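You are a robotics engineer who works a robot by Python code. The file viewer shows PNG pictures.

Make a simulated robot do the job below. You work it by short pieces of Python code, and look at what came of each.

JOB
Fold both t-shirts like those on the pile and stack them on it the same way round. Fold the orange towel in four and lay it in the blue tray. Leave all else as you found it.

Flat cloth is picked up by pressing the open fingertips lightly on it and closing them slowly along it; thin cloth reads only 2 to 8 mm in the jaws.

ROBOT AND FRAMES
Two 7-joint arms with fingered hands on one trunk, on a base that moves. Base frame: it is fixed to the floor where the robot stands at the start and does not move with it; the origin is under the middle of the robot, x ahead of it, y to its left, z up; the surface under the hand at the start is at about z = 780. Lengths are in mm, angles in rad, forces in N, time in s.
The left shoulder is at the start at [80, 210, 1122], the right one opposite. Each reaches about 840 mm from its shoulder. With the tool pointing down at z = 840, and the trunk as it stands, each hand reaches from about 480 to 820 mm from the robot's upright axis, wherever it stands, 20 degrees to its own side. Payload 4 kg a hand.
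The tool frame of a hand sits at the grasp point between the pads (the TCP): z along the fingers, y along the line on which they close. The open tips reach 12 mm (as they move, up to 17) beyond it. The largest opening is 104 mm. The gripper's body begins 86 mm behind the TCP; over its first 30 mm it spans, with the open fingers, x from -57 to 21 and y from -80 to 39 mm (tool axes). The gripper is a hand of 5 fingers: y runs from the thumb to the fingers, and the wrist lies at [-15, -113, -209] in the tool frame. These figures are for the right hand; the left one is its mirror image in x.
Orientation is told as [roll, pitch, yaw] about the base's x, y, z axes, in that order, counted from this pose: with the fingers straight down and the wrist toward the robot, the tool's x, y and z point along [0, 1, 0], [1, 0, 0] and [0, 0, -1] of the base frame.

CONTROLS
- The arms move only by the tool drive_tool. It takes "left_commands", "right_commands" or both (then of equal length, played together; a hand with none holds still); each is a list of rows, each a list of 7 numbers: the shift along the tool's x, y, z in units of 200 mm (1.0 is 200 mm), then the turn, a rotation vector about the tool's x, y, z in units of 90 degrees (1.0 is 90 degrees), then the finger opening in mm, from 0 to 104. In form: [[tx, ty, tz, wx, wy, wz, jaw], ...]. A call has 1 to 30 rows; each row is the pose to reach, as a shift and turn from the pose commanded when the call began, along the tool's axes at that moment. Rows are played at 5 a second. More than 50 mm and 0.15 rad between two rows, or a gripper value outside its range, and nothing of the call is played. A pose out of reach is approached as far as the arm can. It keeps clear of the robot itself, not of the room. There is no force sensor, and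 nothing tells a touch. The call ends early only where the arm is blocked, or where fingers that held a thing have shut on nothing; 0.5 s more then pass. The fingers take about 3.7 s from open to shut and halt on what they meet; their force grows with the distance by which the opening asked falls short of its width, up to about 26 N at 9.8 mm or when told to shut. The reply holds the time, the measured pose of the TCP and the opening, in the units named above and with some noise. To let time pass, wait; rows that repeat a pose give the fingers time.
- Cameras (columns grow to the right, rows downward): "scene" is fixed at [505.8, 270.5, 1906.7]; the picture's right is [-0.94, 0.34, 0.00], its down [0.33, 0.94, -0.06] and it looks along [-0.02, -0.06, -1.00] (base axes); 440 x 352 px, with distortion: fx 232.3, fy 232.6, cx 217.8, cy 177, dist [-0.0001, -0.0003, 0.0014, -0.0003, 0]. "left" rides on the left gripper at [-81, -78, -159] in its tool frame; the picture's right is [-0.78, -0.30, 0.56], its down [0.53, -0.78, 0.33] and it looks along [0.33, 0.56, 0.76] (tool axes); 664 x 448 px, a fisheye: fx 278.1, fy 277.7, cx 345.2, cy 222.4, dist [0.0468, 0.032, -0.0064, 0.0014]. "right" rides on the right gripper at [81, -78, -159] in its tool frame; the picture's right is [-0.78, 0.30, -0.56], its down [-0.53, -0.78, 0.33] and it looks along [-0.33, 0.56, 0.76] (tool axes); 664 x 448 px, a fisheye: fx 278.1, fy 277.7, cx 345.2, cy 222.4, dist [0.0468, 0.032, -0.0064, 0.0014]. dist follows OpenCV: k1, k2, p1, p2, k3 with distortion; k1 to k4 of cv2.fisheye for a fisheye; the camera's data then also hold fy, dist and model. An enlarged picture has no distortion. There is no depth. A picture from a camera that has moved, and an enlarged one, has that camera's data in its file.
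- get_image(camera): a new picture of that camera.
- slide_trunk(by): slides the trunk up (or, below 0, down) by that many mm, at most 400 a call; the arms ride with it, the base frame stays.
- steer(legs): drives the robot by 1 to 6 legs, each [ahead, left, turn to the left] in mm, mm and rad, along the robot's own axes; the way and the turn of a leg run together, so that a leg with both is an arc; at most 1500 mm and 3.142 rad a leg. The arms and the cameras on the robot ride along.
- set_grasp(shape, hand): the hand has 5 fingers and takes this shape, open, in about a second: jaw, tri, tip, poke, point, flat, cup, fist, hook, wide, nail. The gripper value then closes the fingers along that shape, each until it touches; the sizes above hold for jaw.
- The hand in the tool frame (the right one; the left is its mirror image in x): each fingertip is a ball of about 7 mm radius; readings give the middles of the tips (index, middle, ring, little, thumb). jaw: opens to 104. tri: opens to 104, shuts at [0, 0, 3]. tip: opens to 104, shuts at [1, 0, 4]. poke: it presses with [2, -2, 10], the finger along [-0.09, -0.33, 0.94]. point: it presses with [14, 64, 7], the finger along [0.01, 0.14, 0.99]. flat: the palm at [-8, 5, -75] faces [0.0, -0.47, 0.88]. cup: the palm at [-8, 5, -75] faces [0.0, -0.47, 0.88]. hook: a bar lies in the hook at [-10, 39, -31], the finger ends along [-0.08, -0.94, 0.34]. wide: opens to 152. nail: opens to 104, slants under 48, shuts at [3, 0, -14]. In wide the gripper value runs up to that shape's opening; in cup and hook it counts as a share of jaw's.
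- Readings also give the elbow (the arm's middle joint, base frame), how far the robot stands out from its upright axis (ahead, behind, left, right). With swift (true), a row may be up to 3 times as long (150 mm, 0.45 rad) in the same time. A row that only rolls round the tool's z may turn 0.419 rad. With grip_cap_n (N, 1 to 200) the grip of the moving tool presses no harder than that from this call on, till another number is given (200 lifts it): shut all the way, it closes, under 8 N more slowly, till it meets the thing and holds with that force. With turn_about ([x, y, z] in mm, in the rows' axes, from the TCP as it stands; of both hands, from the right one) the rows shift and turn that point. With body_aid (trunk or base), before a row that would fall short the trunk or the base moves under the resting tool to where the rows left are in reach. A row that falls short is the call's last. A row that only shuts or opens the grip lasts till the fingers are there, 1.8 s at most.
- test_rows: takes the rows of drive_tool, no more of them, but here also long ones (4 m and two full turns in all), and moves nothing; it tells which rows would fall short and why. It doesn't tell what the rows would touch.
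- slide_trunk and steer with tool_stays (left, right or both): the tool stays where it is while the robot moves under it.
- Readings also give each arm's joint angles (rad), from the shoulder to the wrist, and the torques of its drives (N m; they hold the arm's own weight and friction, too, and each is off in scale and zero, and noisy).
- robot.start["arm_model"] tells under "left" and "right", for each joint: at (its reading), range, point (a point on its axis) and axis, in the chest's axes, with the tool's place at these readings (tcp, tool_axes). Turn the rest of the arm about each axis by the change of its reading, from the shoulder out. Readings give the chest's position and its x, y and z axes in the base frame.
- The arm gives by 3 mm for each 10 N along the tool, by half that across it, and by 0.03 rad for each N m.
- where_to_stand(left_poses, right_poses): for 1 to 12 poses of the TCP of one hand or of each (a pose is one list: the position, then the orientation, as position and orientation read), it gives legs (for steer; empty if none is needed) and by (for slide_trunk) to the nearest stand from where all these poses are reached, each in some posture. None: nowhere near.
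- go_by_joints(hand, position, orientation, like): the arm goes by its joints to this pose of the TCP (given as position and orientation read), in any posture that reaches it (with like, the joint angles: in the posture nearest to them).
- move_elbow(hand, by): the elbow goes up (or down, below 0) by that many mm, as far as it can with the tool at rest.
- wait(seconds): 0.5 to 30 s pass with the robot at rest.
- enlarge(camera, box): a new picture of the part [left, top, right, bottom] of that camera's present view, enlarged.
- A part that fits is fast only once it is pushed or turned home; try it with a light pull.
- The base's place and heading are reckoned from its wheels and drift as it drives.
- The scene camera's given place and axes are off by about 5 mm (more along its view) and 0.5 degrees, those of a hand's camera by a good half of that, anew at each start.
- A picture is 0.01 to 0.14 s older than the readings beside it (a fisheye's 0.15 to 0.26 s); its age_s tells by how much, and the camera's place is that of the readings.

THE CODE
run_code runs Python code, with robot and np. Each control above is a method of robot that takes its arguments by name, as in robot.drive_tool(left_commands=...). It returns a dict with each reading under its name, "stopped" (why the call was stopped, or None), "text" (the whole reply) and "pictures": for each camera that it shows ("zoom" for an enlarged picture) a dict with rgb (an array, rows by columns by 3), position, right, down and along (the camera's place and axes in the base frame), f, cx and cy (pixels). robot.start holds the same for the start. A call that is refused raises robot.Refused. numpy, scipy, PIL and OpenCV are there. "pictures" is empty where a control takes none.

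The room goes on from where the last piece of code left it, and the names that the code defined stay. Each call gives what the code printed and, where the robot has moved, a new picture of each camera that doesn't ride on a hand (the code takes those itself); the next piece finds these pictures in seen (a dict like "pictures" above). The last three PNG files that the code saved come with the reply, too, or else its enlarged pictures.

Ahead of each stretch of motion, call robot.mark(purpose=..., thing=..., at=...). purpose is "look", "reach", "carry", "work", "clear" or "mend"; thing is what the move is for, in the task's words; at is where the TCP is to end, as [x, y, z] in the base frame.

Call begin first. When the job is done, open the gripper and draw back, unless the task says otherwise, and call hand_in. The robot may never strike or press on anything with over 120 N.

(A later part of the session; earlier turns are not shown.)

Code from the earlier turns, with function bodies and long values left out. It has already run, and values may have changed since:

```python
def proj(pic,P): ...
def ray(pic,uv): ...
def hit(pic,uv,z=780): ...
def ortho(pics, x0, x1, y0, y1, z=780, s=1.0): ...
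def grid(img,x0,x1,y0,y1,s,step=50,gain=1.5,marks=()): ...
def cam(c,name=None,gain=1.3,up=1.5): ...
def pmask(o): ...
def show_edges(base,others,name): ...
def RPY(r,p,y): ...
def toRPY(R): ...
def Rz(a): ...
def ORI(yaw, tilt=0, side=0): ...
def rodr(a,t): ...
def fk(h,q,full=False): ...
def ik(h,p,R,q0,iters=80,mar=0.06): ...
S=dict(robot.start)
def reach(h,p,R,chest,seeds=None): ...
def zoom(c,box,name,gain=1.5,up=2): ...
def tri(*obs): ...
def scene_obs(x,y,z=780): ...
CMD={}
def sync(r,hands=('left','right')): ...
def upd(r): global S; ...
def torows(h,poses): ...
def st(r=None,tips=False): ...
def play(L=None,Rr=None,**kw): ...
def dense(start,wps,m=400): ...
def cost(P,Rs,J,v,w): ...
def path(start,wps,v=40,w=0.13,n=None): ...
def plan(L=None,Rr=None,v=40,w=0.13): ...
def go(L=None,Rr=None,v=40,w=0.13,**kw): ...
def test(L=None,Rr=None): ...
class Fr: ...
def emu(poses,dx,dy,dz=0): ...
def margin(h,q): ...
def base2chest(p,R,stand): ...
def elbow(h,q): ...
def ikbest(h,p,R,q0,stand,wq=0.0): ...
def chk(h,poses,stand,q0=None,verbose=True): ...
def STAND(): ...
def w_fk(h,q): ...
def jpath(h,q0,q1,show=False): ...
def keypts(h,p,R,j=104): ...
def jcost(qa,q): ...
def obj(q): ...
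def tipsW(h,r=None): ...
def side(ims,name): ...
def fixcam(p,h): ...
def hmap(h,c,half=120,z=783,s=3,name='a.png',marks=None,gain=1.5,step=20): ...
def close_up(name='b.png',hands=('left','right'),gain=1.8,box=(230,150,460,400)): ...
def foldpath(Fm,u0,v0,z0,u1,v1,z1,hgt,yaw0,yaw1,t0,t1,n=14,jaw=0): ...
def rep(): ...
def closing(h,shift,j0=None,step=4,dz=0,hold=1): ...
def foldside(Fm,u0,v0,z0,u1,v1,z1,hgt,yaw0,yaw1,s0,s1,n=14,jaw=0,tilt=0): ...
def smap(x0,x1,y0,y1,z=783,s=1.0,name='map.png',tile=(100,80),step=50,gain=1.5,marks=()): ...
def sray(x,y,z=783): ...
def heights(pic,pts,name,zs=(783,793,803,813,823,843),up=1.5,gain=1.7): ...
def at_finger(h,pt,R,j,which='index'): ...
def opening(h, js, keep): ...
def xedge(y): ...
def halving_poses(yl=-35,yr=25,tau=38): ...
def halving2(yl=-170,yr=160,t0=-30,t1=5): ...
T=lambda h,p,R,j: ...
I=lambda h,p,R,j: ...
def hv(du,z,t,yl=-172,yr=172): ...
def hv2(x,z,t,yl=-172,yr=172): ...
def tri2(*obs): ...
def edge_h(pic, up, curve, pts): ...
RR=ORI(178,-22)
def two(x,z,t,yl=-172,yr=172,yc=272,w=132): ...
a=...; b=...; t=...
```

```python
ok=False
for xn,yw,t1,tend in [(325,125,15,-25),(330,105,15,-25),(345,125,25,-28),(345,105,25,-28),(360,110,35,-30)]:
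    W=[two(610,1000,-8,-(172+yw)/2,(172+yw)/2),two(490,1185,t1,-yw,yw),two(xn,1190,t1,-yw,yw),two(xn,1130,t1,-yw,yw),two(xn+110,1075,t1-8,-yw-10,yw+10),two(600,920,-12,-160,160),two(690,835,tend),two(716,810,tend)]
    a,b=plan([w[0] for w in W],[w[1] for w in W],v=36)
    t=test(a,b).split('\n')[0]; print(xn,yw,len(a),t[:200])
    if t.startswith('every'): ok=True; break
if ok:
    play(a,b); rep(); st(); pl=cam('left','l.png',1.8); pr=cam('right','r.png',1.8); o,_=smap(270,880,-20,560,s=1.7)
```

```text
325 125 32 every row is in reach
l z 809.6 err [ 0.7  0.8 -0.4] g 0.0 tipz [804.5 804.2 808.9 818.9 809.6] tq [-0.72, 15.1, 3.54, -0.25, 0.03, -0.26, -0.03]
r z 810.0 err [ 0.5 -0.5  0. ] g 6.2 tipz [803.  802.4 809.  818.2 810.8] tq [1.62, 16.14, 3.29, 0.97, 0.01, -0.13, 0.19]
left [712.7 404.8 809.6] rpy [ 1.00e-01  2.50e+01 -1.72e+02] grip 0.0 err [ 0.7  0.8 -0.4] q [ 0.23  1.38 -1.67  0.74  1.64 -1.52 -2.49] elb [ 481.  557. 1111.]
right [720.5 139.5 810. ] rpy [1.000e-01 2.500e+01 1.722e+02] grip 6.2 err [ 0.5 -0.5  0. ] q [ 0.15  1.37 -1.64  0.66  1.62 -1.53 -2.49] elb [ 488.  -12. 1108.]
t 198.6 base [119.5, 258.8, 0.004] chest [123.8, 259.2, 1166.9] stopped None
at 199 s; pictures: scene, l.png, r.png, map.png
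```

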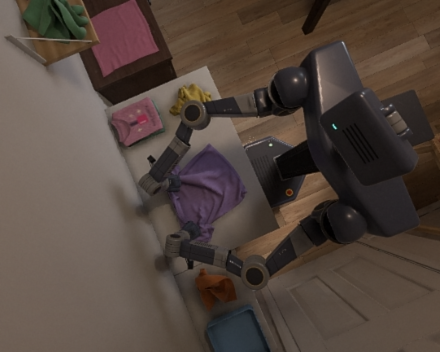

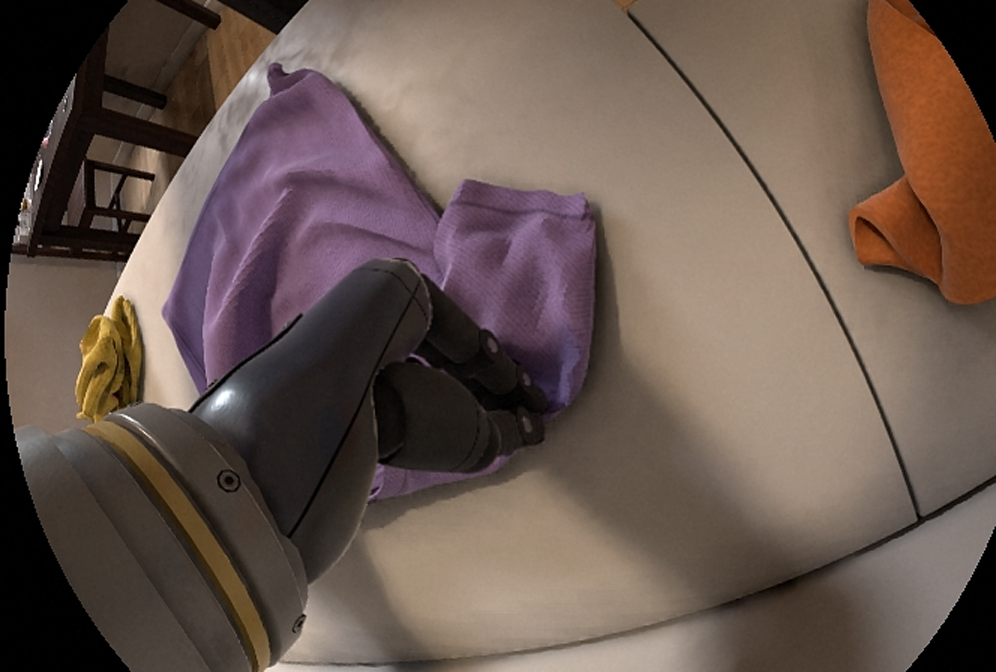

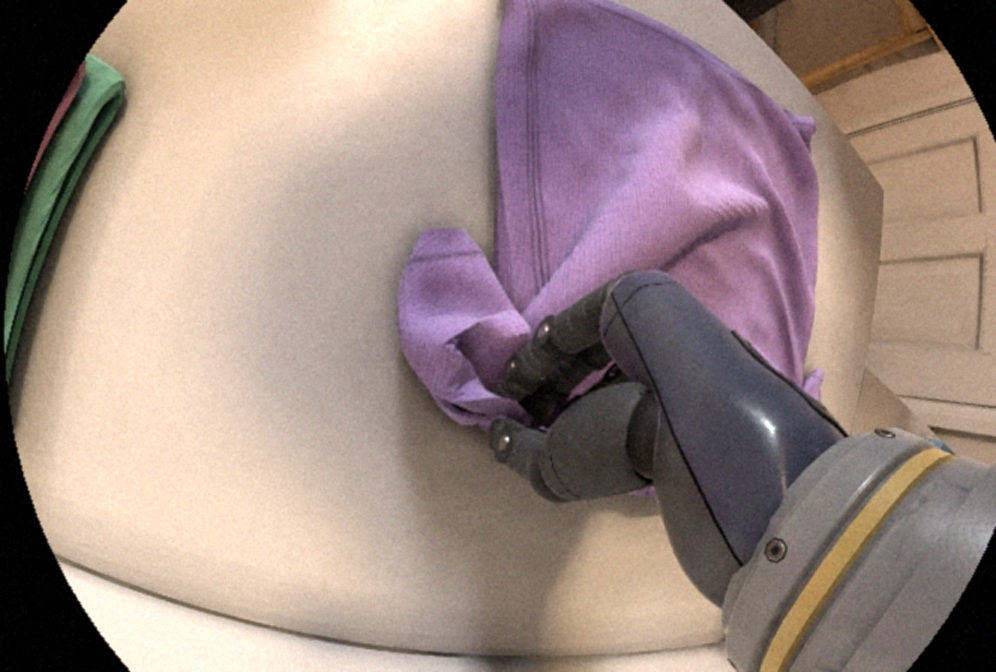

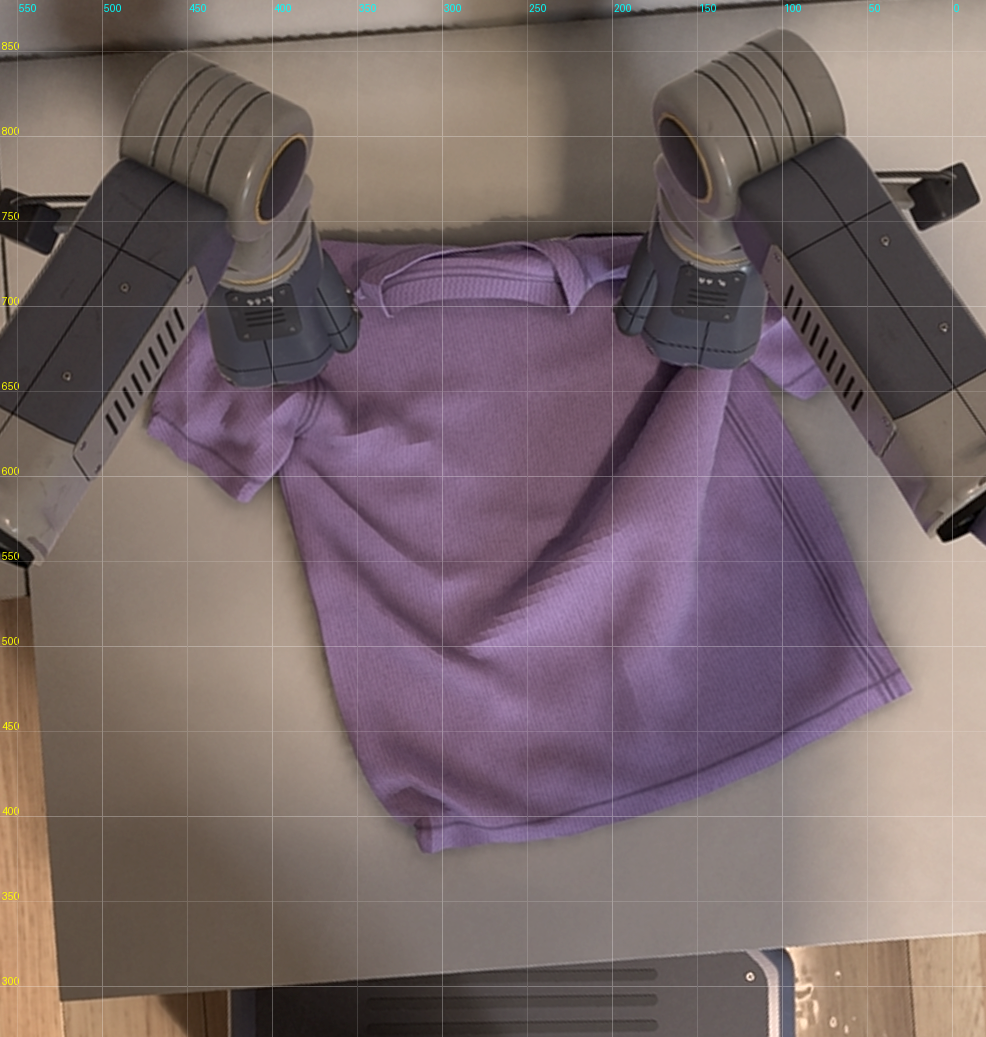

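```python
robot.mark(purpose='mend',thing='purple t-shirt',at=[398,272,830])
a=opening('left',(12,22,32),0); b=opening('right',(14,24,34),0)
PL=np.array([400,270,791.]); PR=np.array([468,70,791.]); RL=ORI(-84,1); RR=ORI(106,1)
a+=path(a[-1],[(np.array([712,404,850.]),ORI(-168,-20),38),(np.array([560,340,885.]),ORI(-125,-8),50),(PL+[10,0,70],RL,52)],v=40,n=14)
b+=path(b[-1],[(np.array([720,140,850.]),ORI(170,-20),38),(np.array([600,95,885.]),ORI(140,-8),50),(PR+[10,0,70],RR,52)],v=40,n=14)
t=test(a+[(PL,RL,52)],b+[(PR,RR,52)]).split('\n')[0]; print(len(a),t)
if t.startswith('every'):
    play(a,b); st(); side([hmap('left',(410,280),name=None,half=100,marks=keypts('left',PL,RL,52)[:5]),hmap('right',(470,70),name=None,half=100,marks=keypts('right',PR,RR,52)[:5])],'a.png'); o,_=smap(270,880,-20,560,s=1.7)
```

```text
17 every row is in reach
left [411.1 270.1 859.9] rpy [ -0.2  -0.9 -84.2] grip 51.2 err [ 1.1  0.1 -1.1] q [ 0.82  1.15 -1.83  2.16  1.16 -0.94 -0.11] elb [ 372.  686. 1049.]
right [478.5  69.  860.6] rpy [ 1.000e-01 -1.200e+00  1.059e+02] grip 51.5 err [ 0.5 -1.  -0.4] q [ 1.21  1.17 -1.62  1.77  1.81 -1.42 -1.32] elb [ 280. -216. 1051.]
t 203.8 base [119.5, 258.8, 0.004] chest [122.6, 258.7, 1166.3] stopped None
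at 204 s; pictures: scene, a.png, map.png
```

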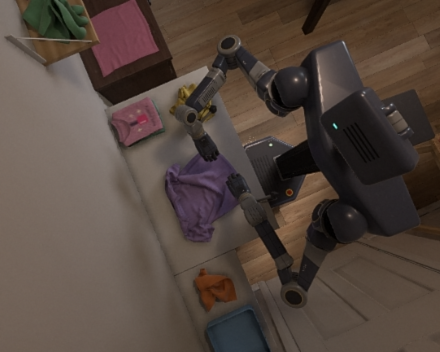

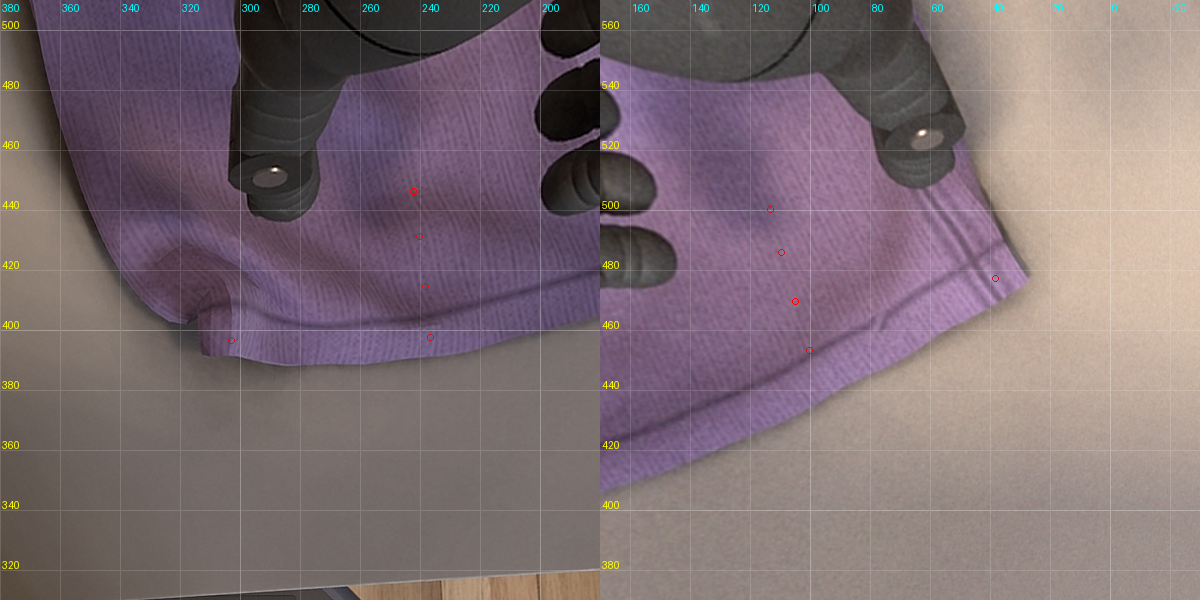

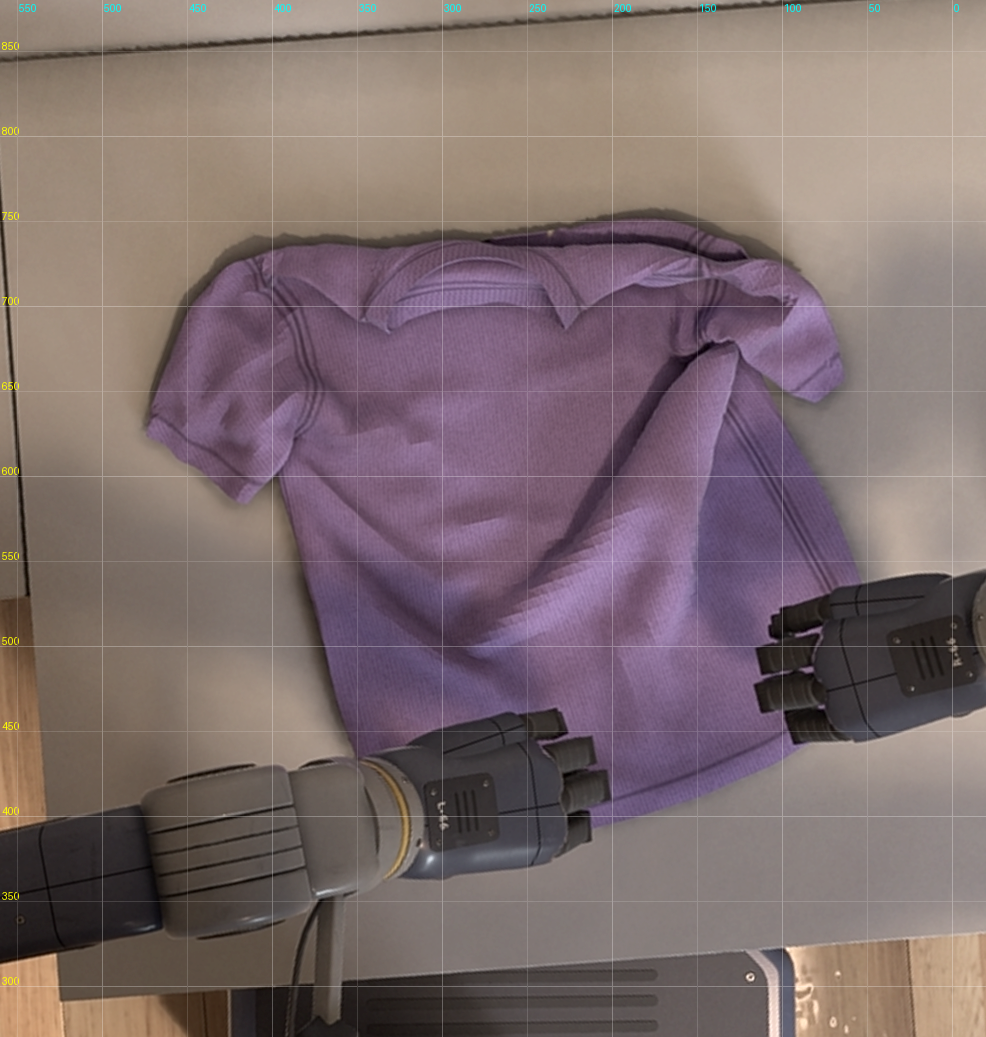

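```python
PL=np.array([406,274,791.]); PR=np.array([469,69,791.])
robot.mark(purpose='mend',thing='purple t-shirt',at=PL.tolist())
a,b=plan([(PL+[0,0,8],RL,52)],[(PR+[0,0,8],RR,52)],v=25); a+=[(PL,RL,52)]; b+=[(PR,RR,52)]
play(a,b); play(closing('left',[0,0,0]),closing('right',[0,0,0])); rep(); close_up('a.png')
def two(x,z,t,yw,yc=268,w=128,sd=0): return (np.array([x-8,yc+w,z]),ORI(-yw+3,t,-sd),0),(np.array([x+8,yc-w,z]),ORI(yw+3,t,sd),0)
for xf in (770,750,730):
    W=[two(450,900,5,88,220,115),two(560,1080,25,72,255,124),two(xf-30,1250,45,55),two(xf,1235,45,55),two(xf-40,1130,35,60),two(540,930,15,78),two(400,830,4,86),two(345,803,1,88)]
    a,b=plan([w[0] for w in W],[w[1] for w in W],v=36)
    t=test(a,b).split('\n')[0]; print(xf,len(a),t[:200])
    if t.startswith('every'): break
```

```text
l z 793.1 err [ 0.5 -1.5  2.1] g 11.4 tipz [788.8 789.6 793.3 805.8 794.4] tq [0.21, 6.35, 1.49, 1.59, -0.19, -0.62, -0.11]
r z 792.5 err [-0.6  0.3  1.5] g 14.3 tipz [790.  789.1 792.7 805.1 792.8] tq [2.12, 9.46, 4.05, 2.06, -0.4, -0.01, 0.09]
770 36 every row is in reach
at 209 s; pictures: scene, a.png
```

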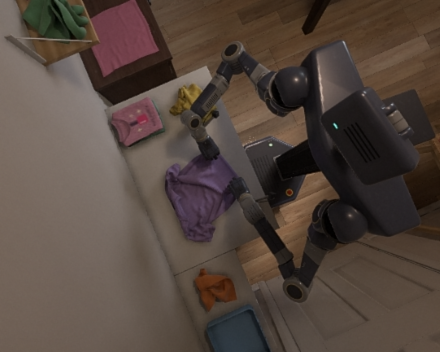

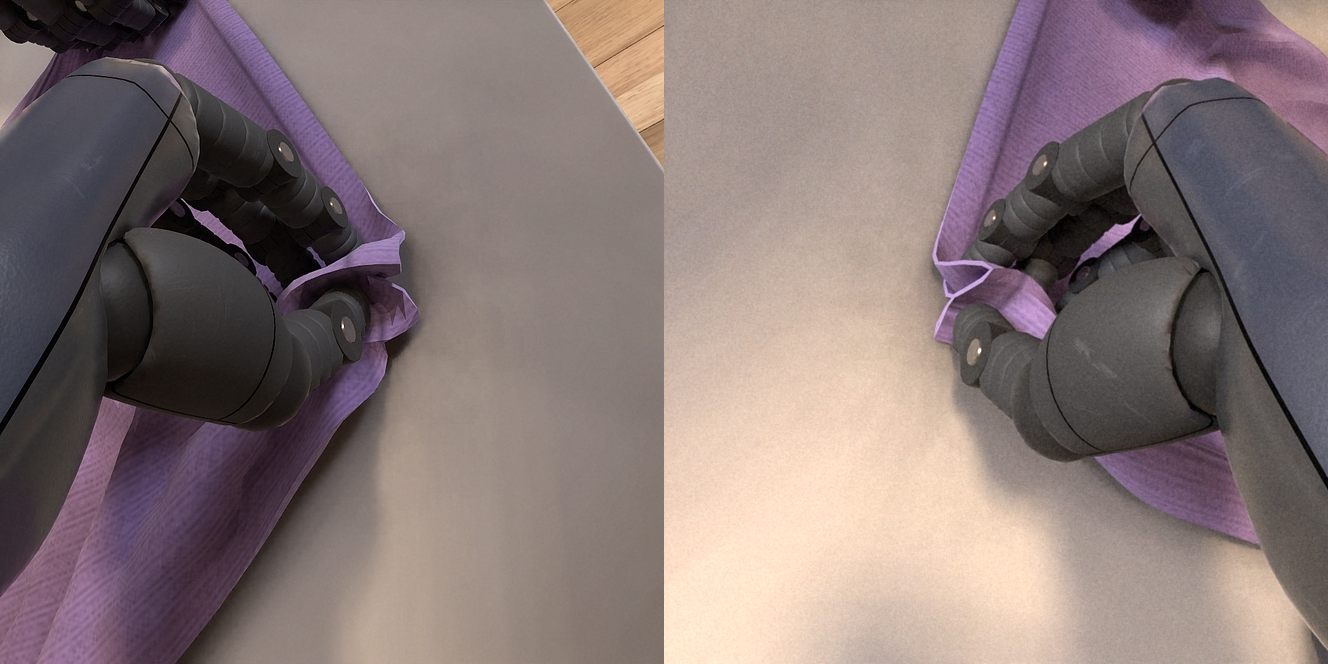

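```python
def two(x,z,t,yw,yc=268,w=106): return (np.array([x-6,yc+w,z]),ORI(-yw+3,t),0),(np.array([x+6,yc-w,z]),ORI(yw+3,t),0)
robot.mark(purpose='mend',thing='purple t-shirt',at=[745,374,1270])
W=[two(455,900,5,88,205,105),two(570,1080,25,72,245),two(745,1275,45,58)]
a,b=plan([w[0] for w in W],[w[1] for w in W],v=36)
t=test(a,b).split('\n')[0]; print(len(a),t[:200])
if t.startswith('every'):
    play(a,b); rep(); pl=cam('left','l.png',1.8); pr=cam('right','r.png',1.8); z3=zoom('scene',[110,120,250,260],'c.png',gain=2.0,up=2)
```

```text
17 every row is in reach
l z 1275.9 err [-0.5  0.5  0.9] g 11.2 tipz [1280.3 1282.  1280.3 1290.4 1273.2] tq [0.27, 12.26, 5.0, 0.03, 0.36, 1.25, 0.03]
r z 1276.3 err [0.5 0.1 1.3] g 8.3 tipz [1280.9 1280.6 1281.1 1289.8 1271.9] tq [1.7, 13.99, 5.11, 1.48, 0.57, 1.16, 0.19]
at 214 s; pictures: scene, l.png, r.png, c.png
```

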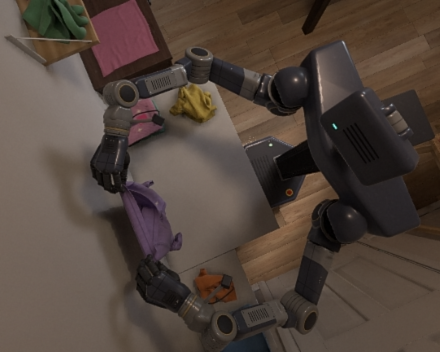

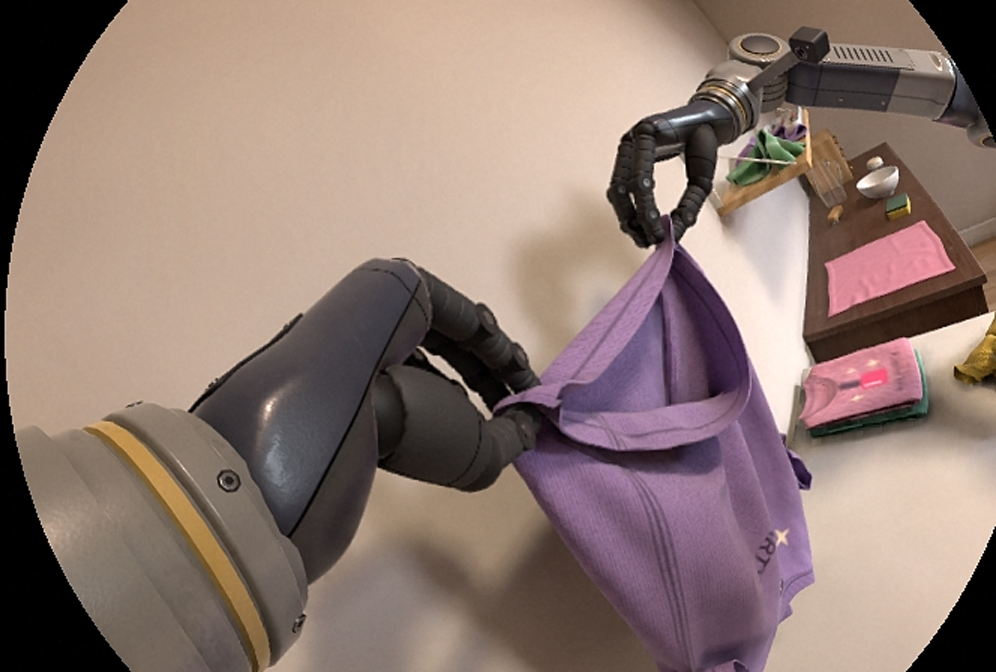

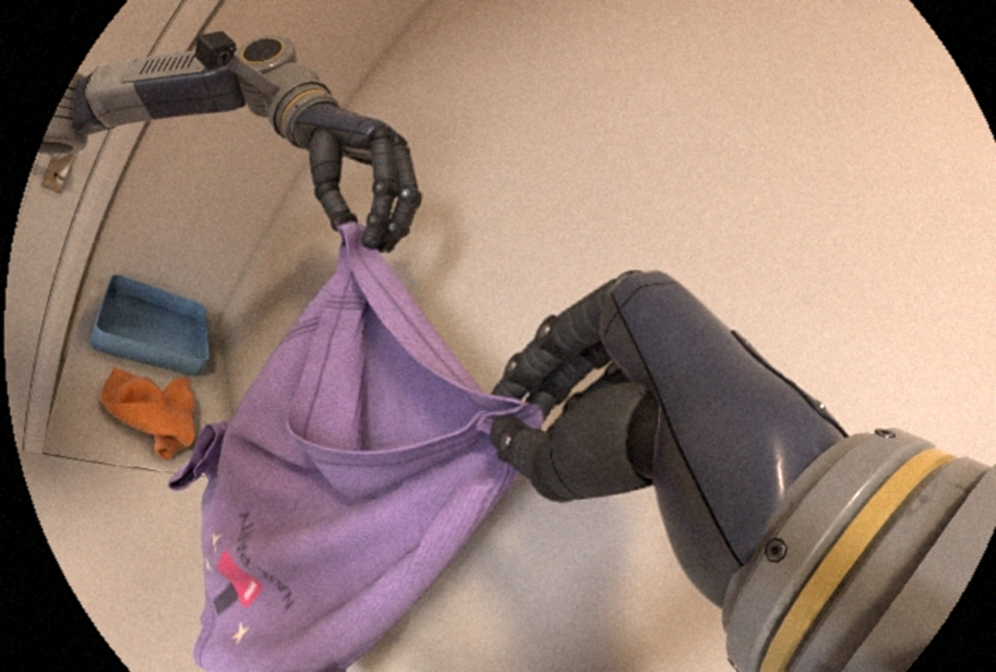

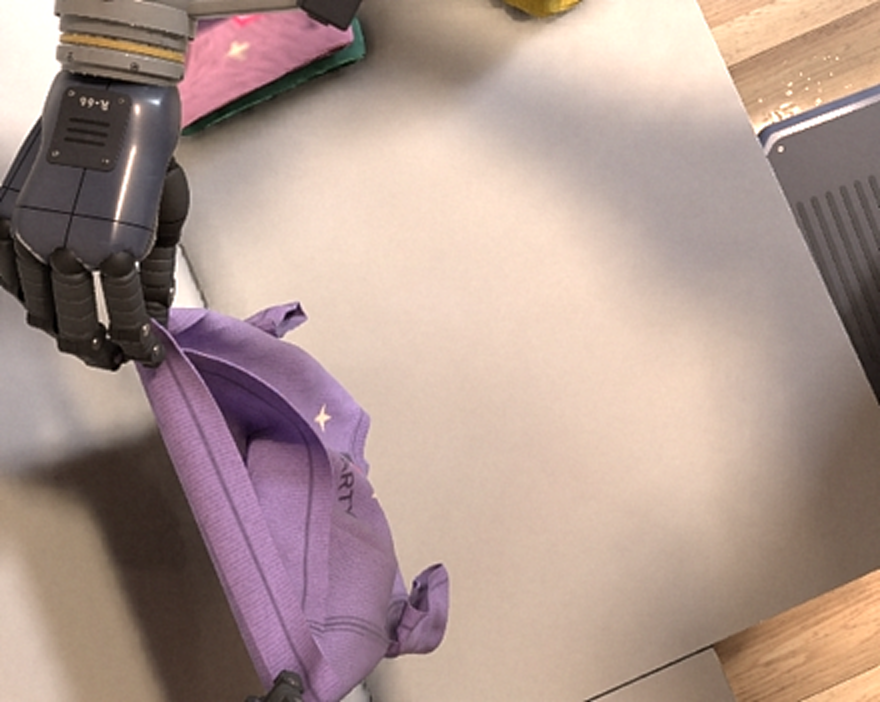

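```python
import inspect
st()
smap(250,950,-350,650,s=1.0,name='map.png')
cam('left','a.png'); cam('right','b.png')
```

```text
left [ 738.5  374.5 1275.9] rpy [  0.4 -45.  -55.1] grip 11.2 err [-0.5  0.5  0.9] q [ 0.77  1.62 -0.94  1.25  2.08 -0.89 -0.56] elb [ 402.  691. 1170.]
right [ 751.5  162.1 1276.3] rpy [  0.2 -45.1  61. ] grip 8.3 err [0.5 0.1 1.3] q [ 0.66  1.62 -0.9   1.09  2.15 -1.   -0.7 ] elb [ 428. -147. 1170.]
t 213.2 base [119.5, 258.8, 0.004] chest [123.2, 259.1, 1168.1] stopped None
at 216 s; pictures: map.png, a.png, b.png
```

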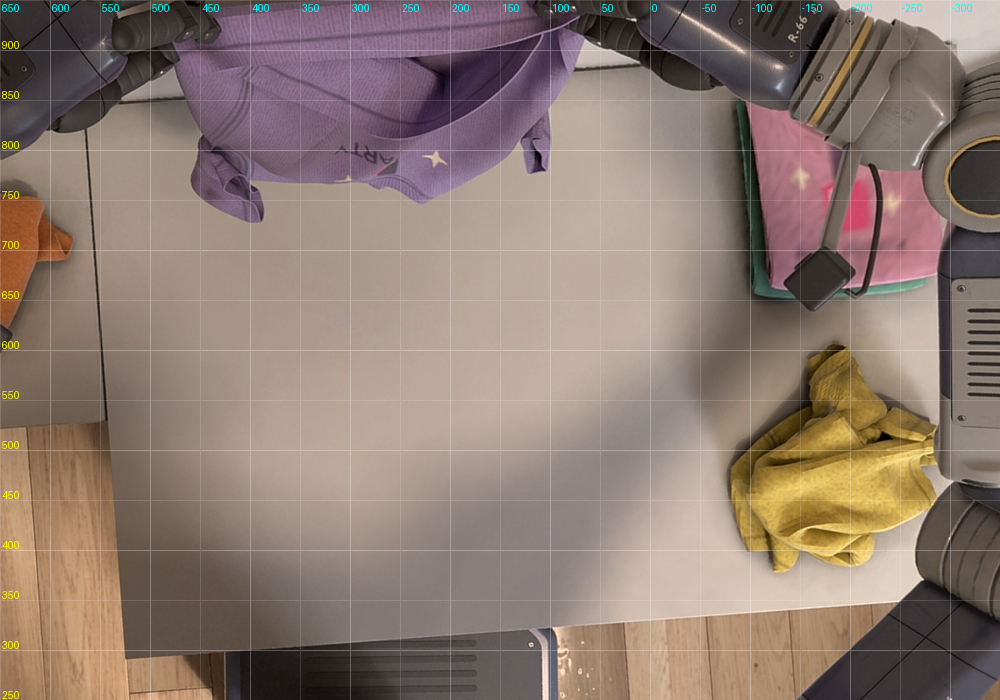

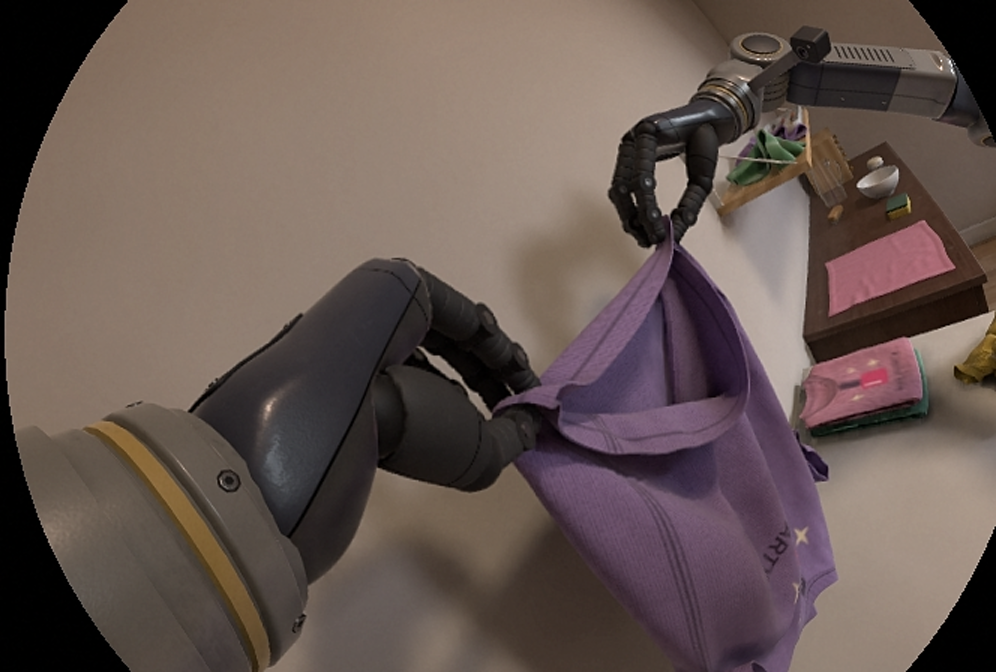

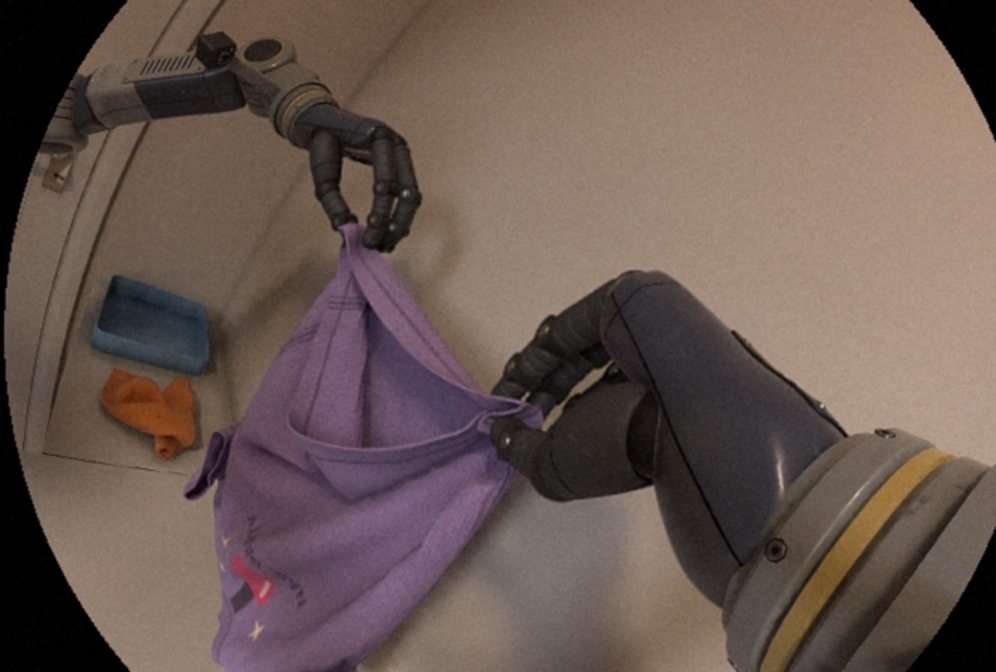

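```python
W=[two(770,1235,45,55),two(730,1130,35,60),two(540,930,15,78),two(400,830,4,86),two(345,803,1,88)]
a,b=plan([w[0] for w in W],[w[1] for w in W],v=30)
t=test(a,b); print(len(a),t)
if t.startswith('every'):
    robot.mark(purpose='mend',thing='purple t-shirt',at=[345,268,803])
    r=play(a,b); st()
    smap(250,950,-50,600,s=1.3,name='map.png')
    cam('left','a.png'); cam('right','b.png')
```

```text
23 every row is in reach
left fingertips at the last pose, as now bent (base frame): [[334.0, 365.0, 799.0], [351.0, 365.0, 799.0], [368.0, 370.0, 801.0], [383.0, 370.0, 814.0], [339.0, 380.0, 802.0]]
right fingertips at the last pose, as now bent (base frame): [[345.0, 171.0, 799.0], [362.0, 171.0, 799.0], [379.0, 167.0, 803.0], [393.0, 169.0, 815.0], [351.0, 156.0, 802.0]]
left [339.9 374.3 803.1] rpy [ -0.1  -1.  -84.9] grip 11.2 err [0.9 0.3 0.1] q [ 1.57  1.12 -2.3   2.28  1.16 -0.85 -0.71] elb [ 184.  745. 1046.]
right [351.7 162.  803.8] rpy [-0.1 -1.  90.9] grip 6.2 err [0.7 0.  0.8] q [ 1.43  1.06 -2.21  2.23  1.21 -0.92 -0.73] elb [ 222. -218. 1030.]
t 221.4 base [119.5, 258.8, 0.004] chest [121.4, 259.1, 1166.2] stopped None
at 222 s; pictures: scene, map.png, a.png, b.png
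```

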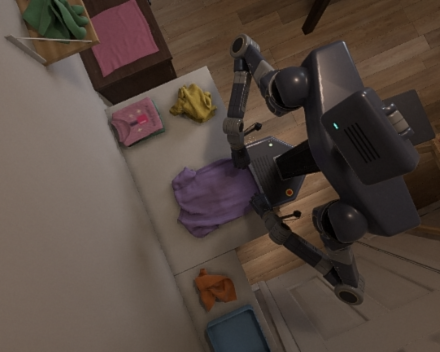

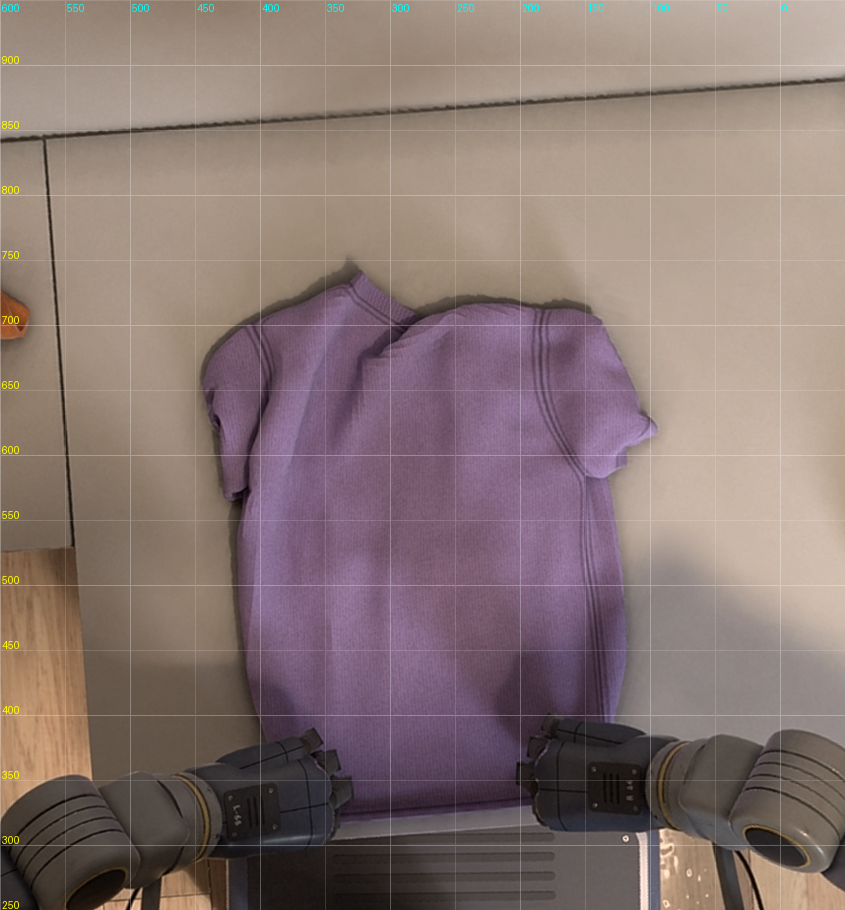

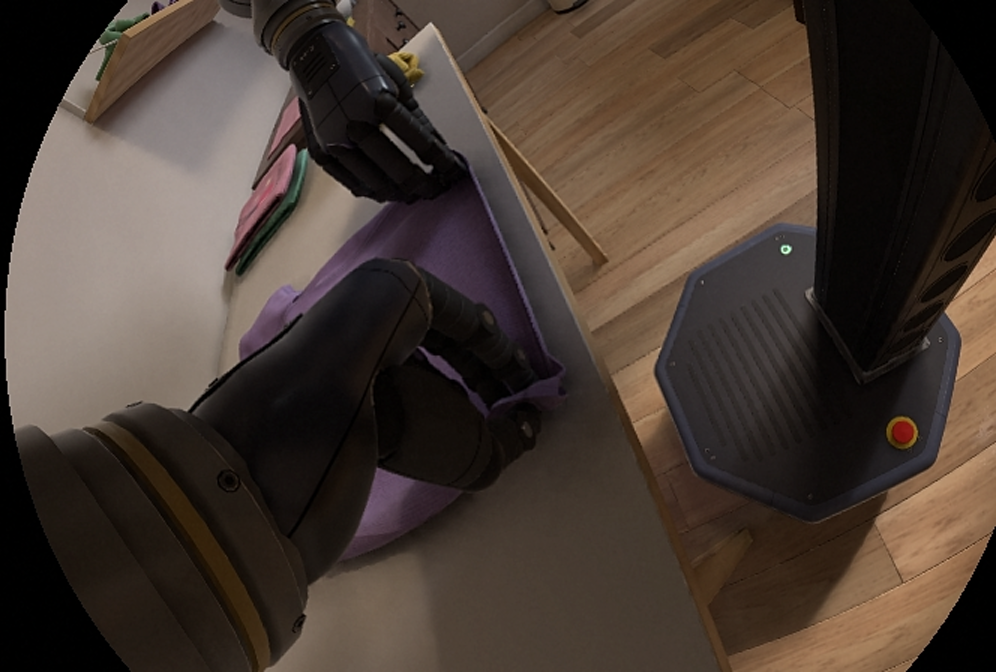

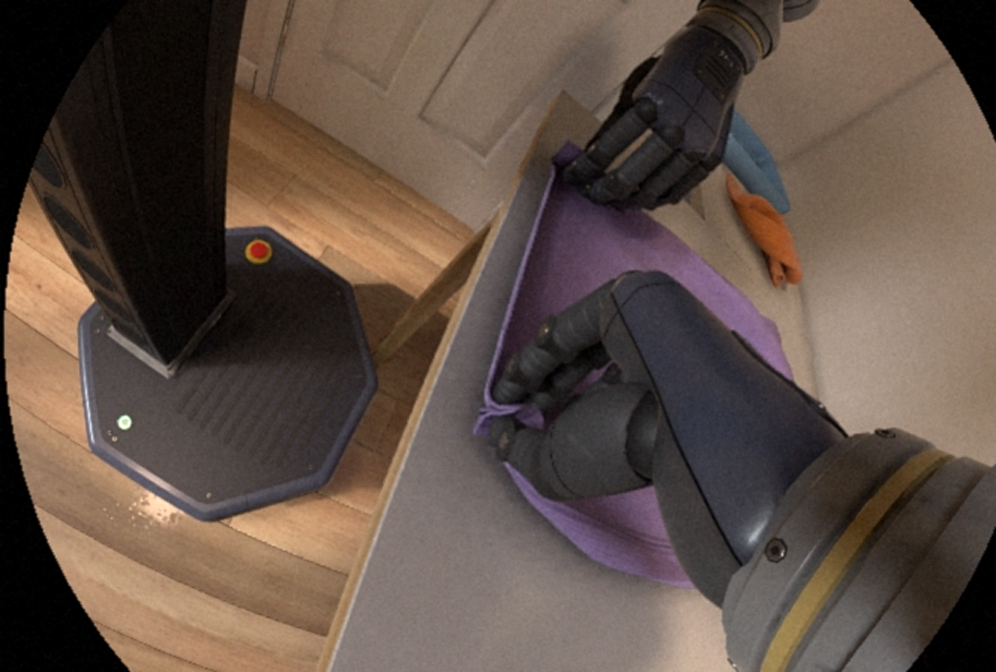

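```python
def rel(h):
    p,R,j=CMD[h]; out=[]
    p0=p.copy(); p0[2]=796
    out.append((p0,R,0))
    g=S[h+'_grip_width']
    for k,jj in enumerate([14,22,32,42,52,62]):
        q=p0-R[:,1]*((jj-g)/2+2.0*k); q[2]=794 if k>0 else 795.5
        out.append((q,R,jj))
    q=out[-1][0].copy(); q[2]=825; q[0]+=5; out.append((q,R,62))
    return out
a=rel('left'); b=rel('right')
a+=path(a[-1],[(np.array([440,450,900.]),ORI(-80,5),56)]); b+=path(b[-1],[(np.array([450,85,900.]),ORI(86,5),56)])
n=max(len(a),len(b)); a+=[a[-1]]*(n-len(a)); b+=[b[-1]]*(n-len(b))
t=test(a,b); print(len(a),t)
if t.startswith('every'):
    robot.mark(purpose='mend',thing='purple t-shirt',at=[440,450,900])
    r=play(a,b); st()
    smap(280,850,0,550,s=1.6,name='map.png')
    cam('left','a.png'); cam('right','b.png')
```

```text
12 every row is in reach
left fingertips at the last pose, as now bent (base frame): [[436.0, 439.0, 897.0], [453.0, 441.0, 897.0], [469.0, 448.0, 899.0], [484.0, 450.0, 912.0], [438.0, 455.0, 899.0]]
right fingertips at the last pose, as now bent (base frame): [[445.0, 95.0, 897.0], [462.0, 93.0, 898.0], [478.0, 87.0, 901.0], [492.0, 87.0, 913.0], [450.0, 78.0, 899.0]]
left [439.8 450.4 900. ] rpy [ -0.1  -5.2 -80.3] grip 56.2 err [-0.2  0.4  0. ] q [ 1.52  1.37 -1.76  2.09  1.91 -1.04 -1.  ] elb [ 192.  765. 1111.]
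right [449.8  84.1 900.7] rpy [ 0. -5. 86.] grip 56.2 err [-0.2 -0.9  0.7] q [ 1.42  1.3  -1.7   2.04  1.87 -1.13 -1.  ] elb [ 223. -240. 1090.]
t 224.8 base [119.5, 258.8, 0.004] chest [121.0, 259.1, 1166.9] stopped None
at 225 s; pictures: scene, map.png, a.png, b.png
```

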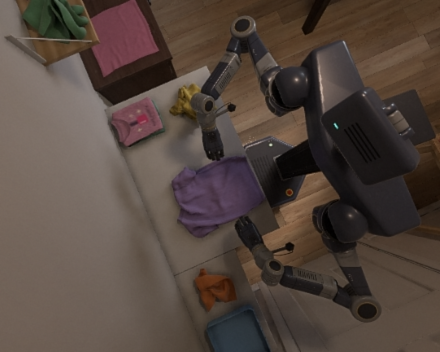

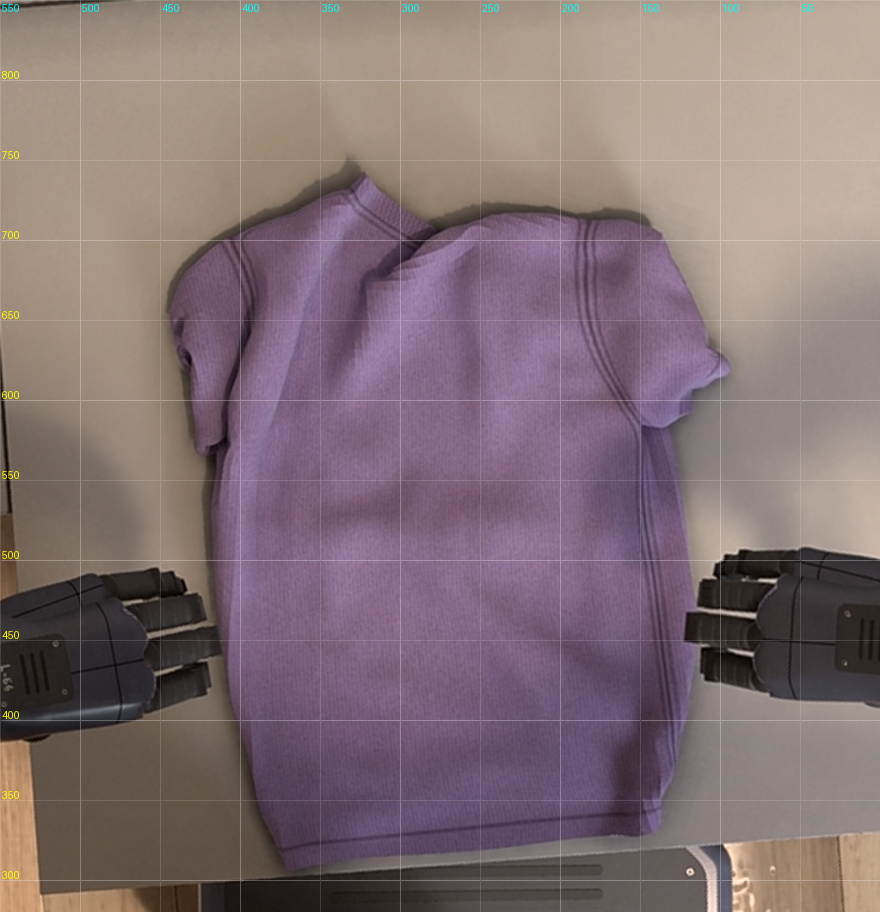

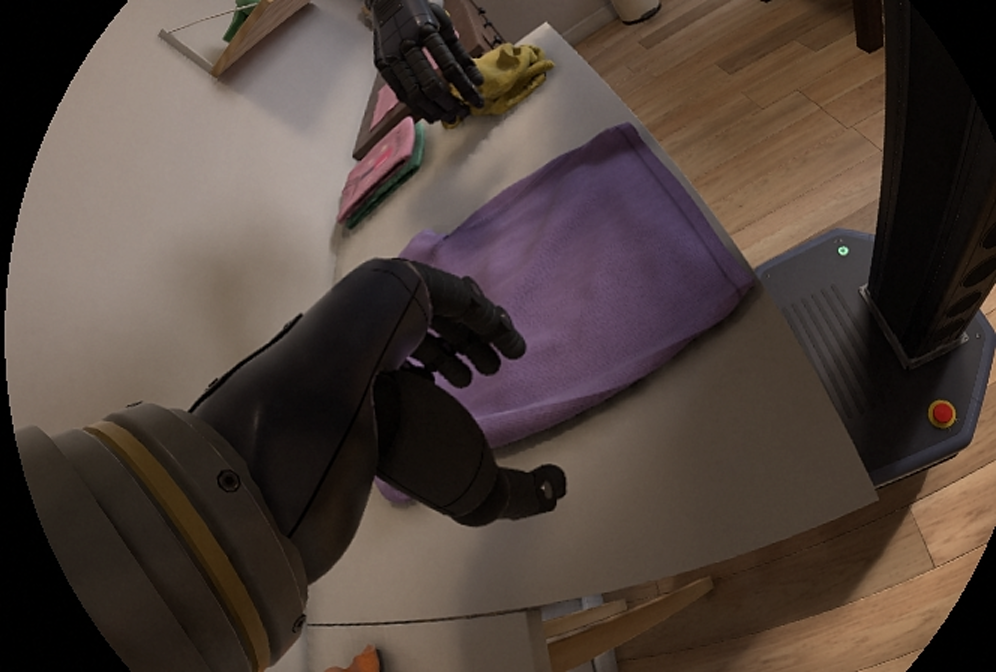

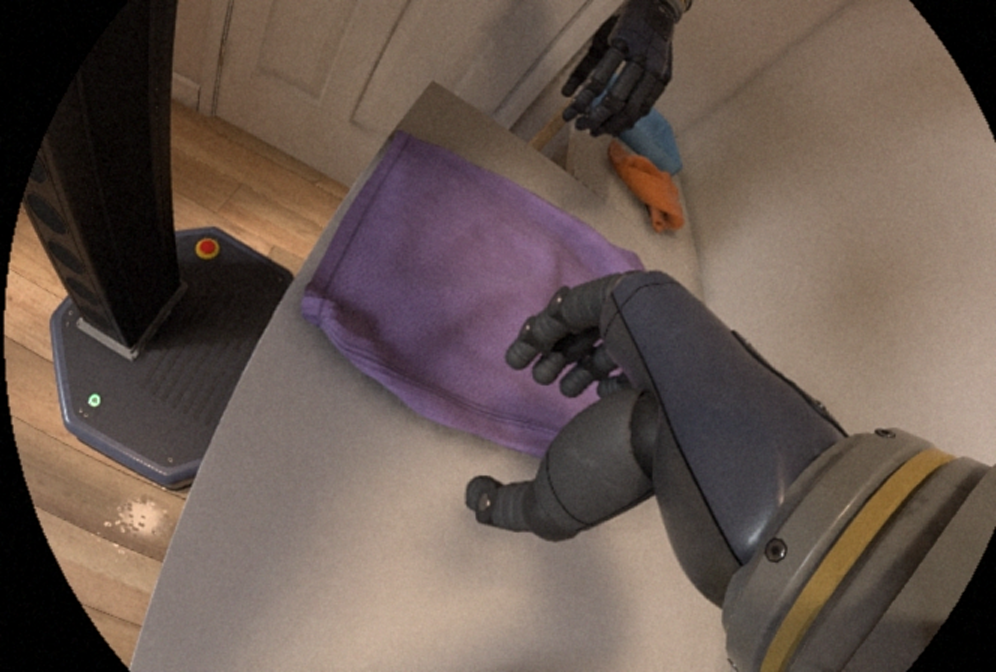

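```python
PL=np.array([669,413,850.]); PR=np.array([684,158,850.])
a,b=plan([(np.array([570,435,890.]),ORI(-60,2),52),(PL,ORI(-45,0),50)],[(np.array([580,120,890.]),ORI(74,2),52),(PR,ORI(65,0),50)],v=40)
t=test(a,b); print(len(a),t[:60])
t2=test(a+[(PL-[0,0,59],ORI(-45,0),50)],b+[(PR-[0,0,59],ORI(65,0),50)]); print(t2[:200])
if t.startswith('every'):
    robot.mark(purpose='reach',thing='purple t-shirt shoulders',at=[669,413,791])
    r=play(a,b); st()
    side([hmap('left',(660,400),half=90,z=792,name=None),hmap('right',(670,170),half=90,z=792,name=None)],'a.png')
    close_up('b.png',box=(200,130,480,440))
```

```text
7 every row is in reach
left fingertips at the last pose, as n
every row is in reach
left fingertips at the last pose, as now bent (base frame): [[690.0, 384.0, 787.0], [702.0, 396.0, 787.0], [715.0, 408.0, 791.0], [727.0, 417.0, 803.0], [644.0, 439.0, 788.0]]
ri
left [669.2 413.4 849.8] rpy [  0.   -0.1 -45. ] grip 50.2 err [ 0.2  0.4 -0.2] q [ 0.84  1.41 -1.78  1.5   1.52 -0.7  -0.16] elb [ 381.  705. 1124.]
right [684.5 157.3 849.1] rpy [-0.1  0.  65.1] grip 50.2 err [ 0.5 -0.7 -0.9] q [ 0.66  1.32 -1.62  1.27  1.72 -0.9  -0.66] elb [ 418. -144. 1092.]
t 227.4 base [119.5, 258.8, 0.004] chest [123.0, 259.3, 1166.6] stopped None
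at 227 s; pictures: scene, a.png, b.png
```

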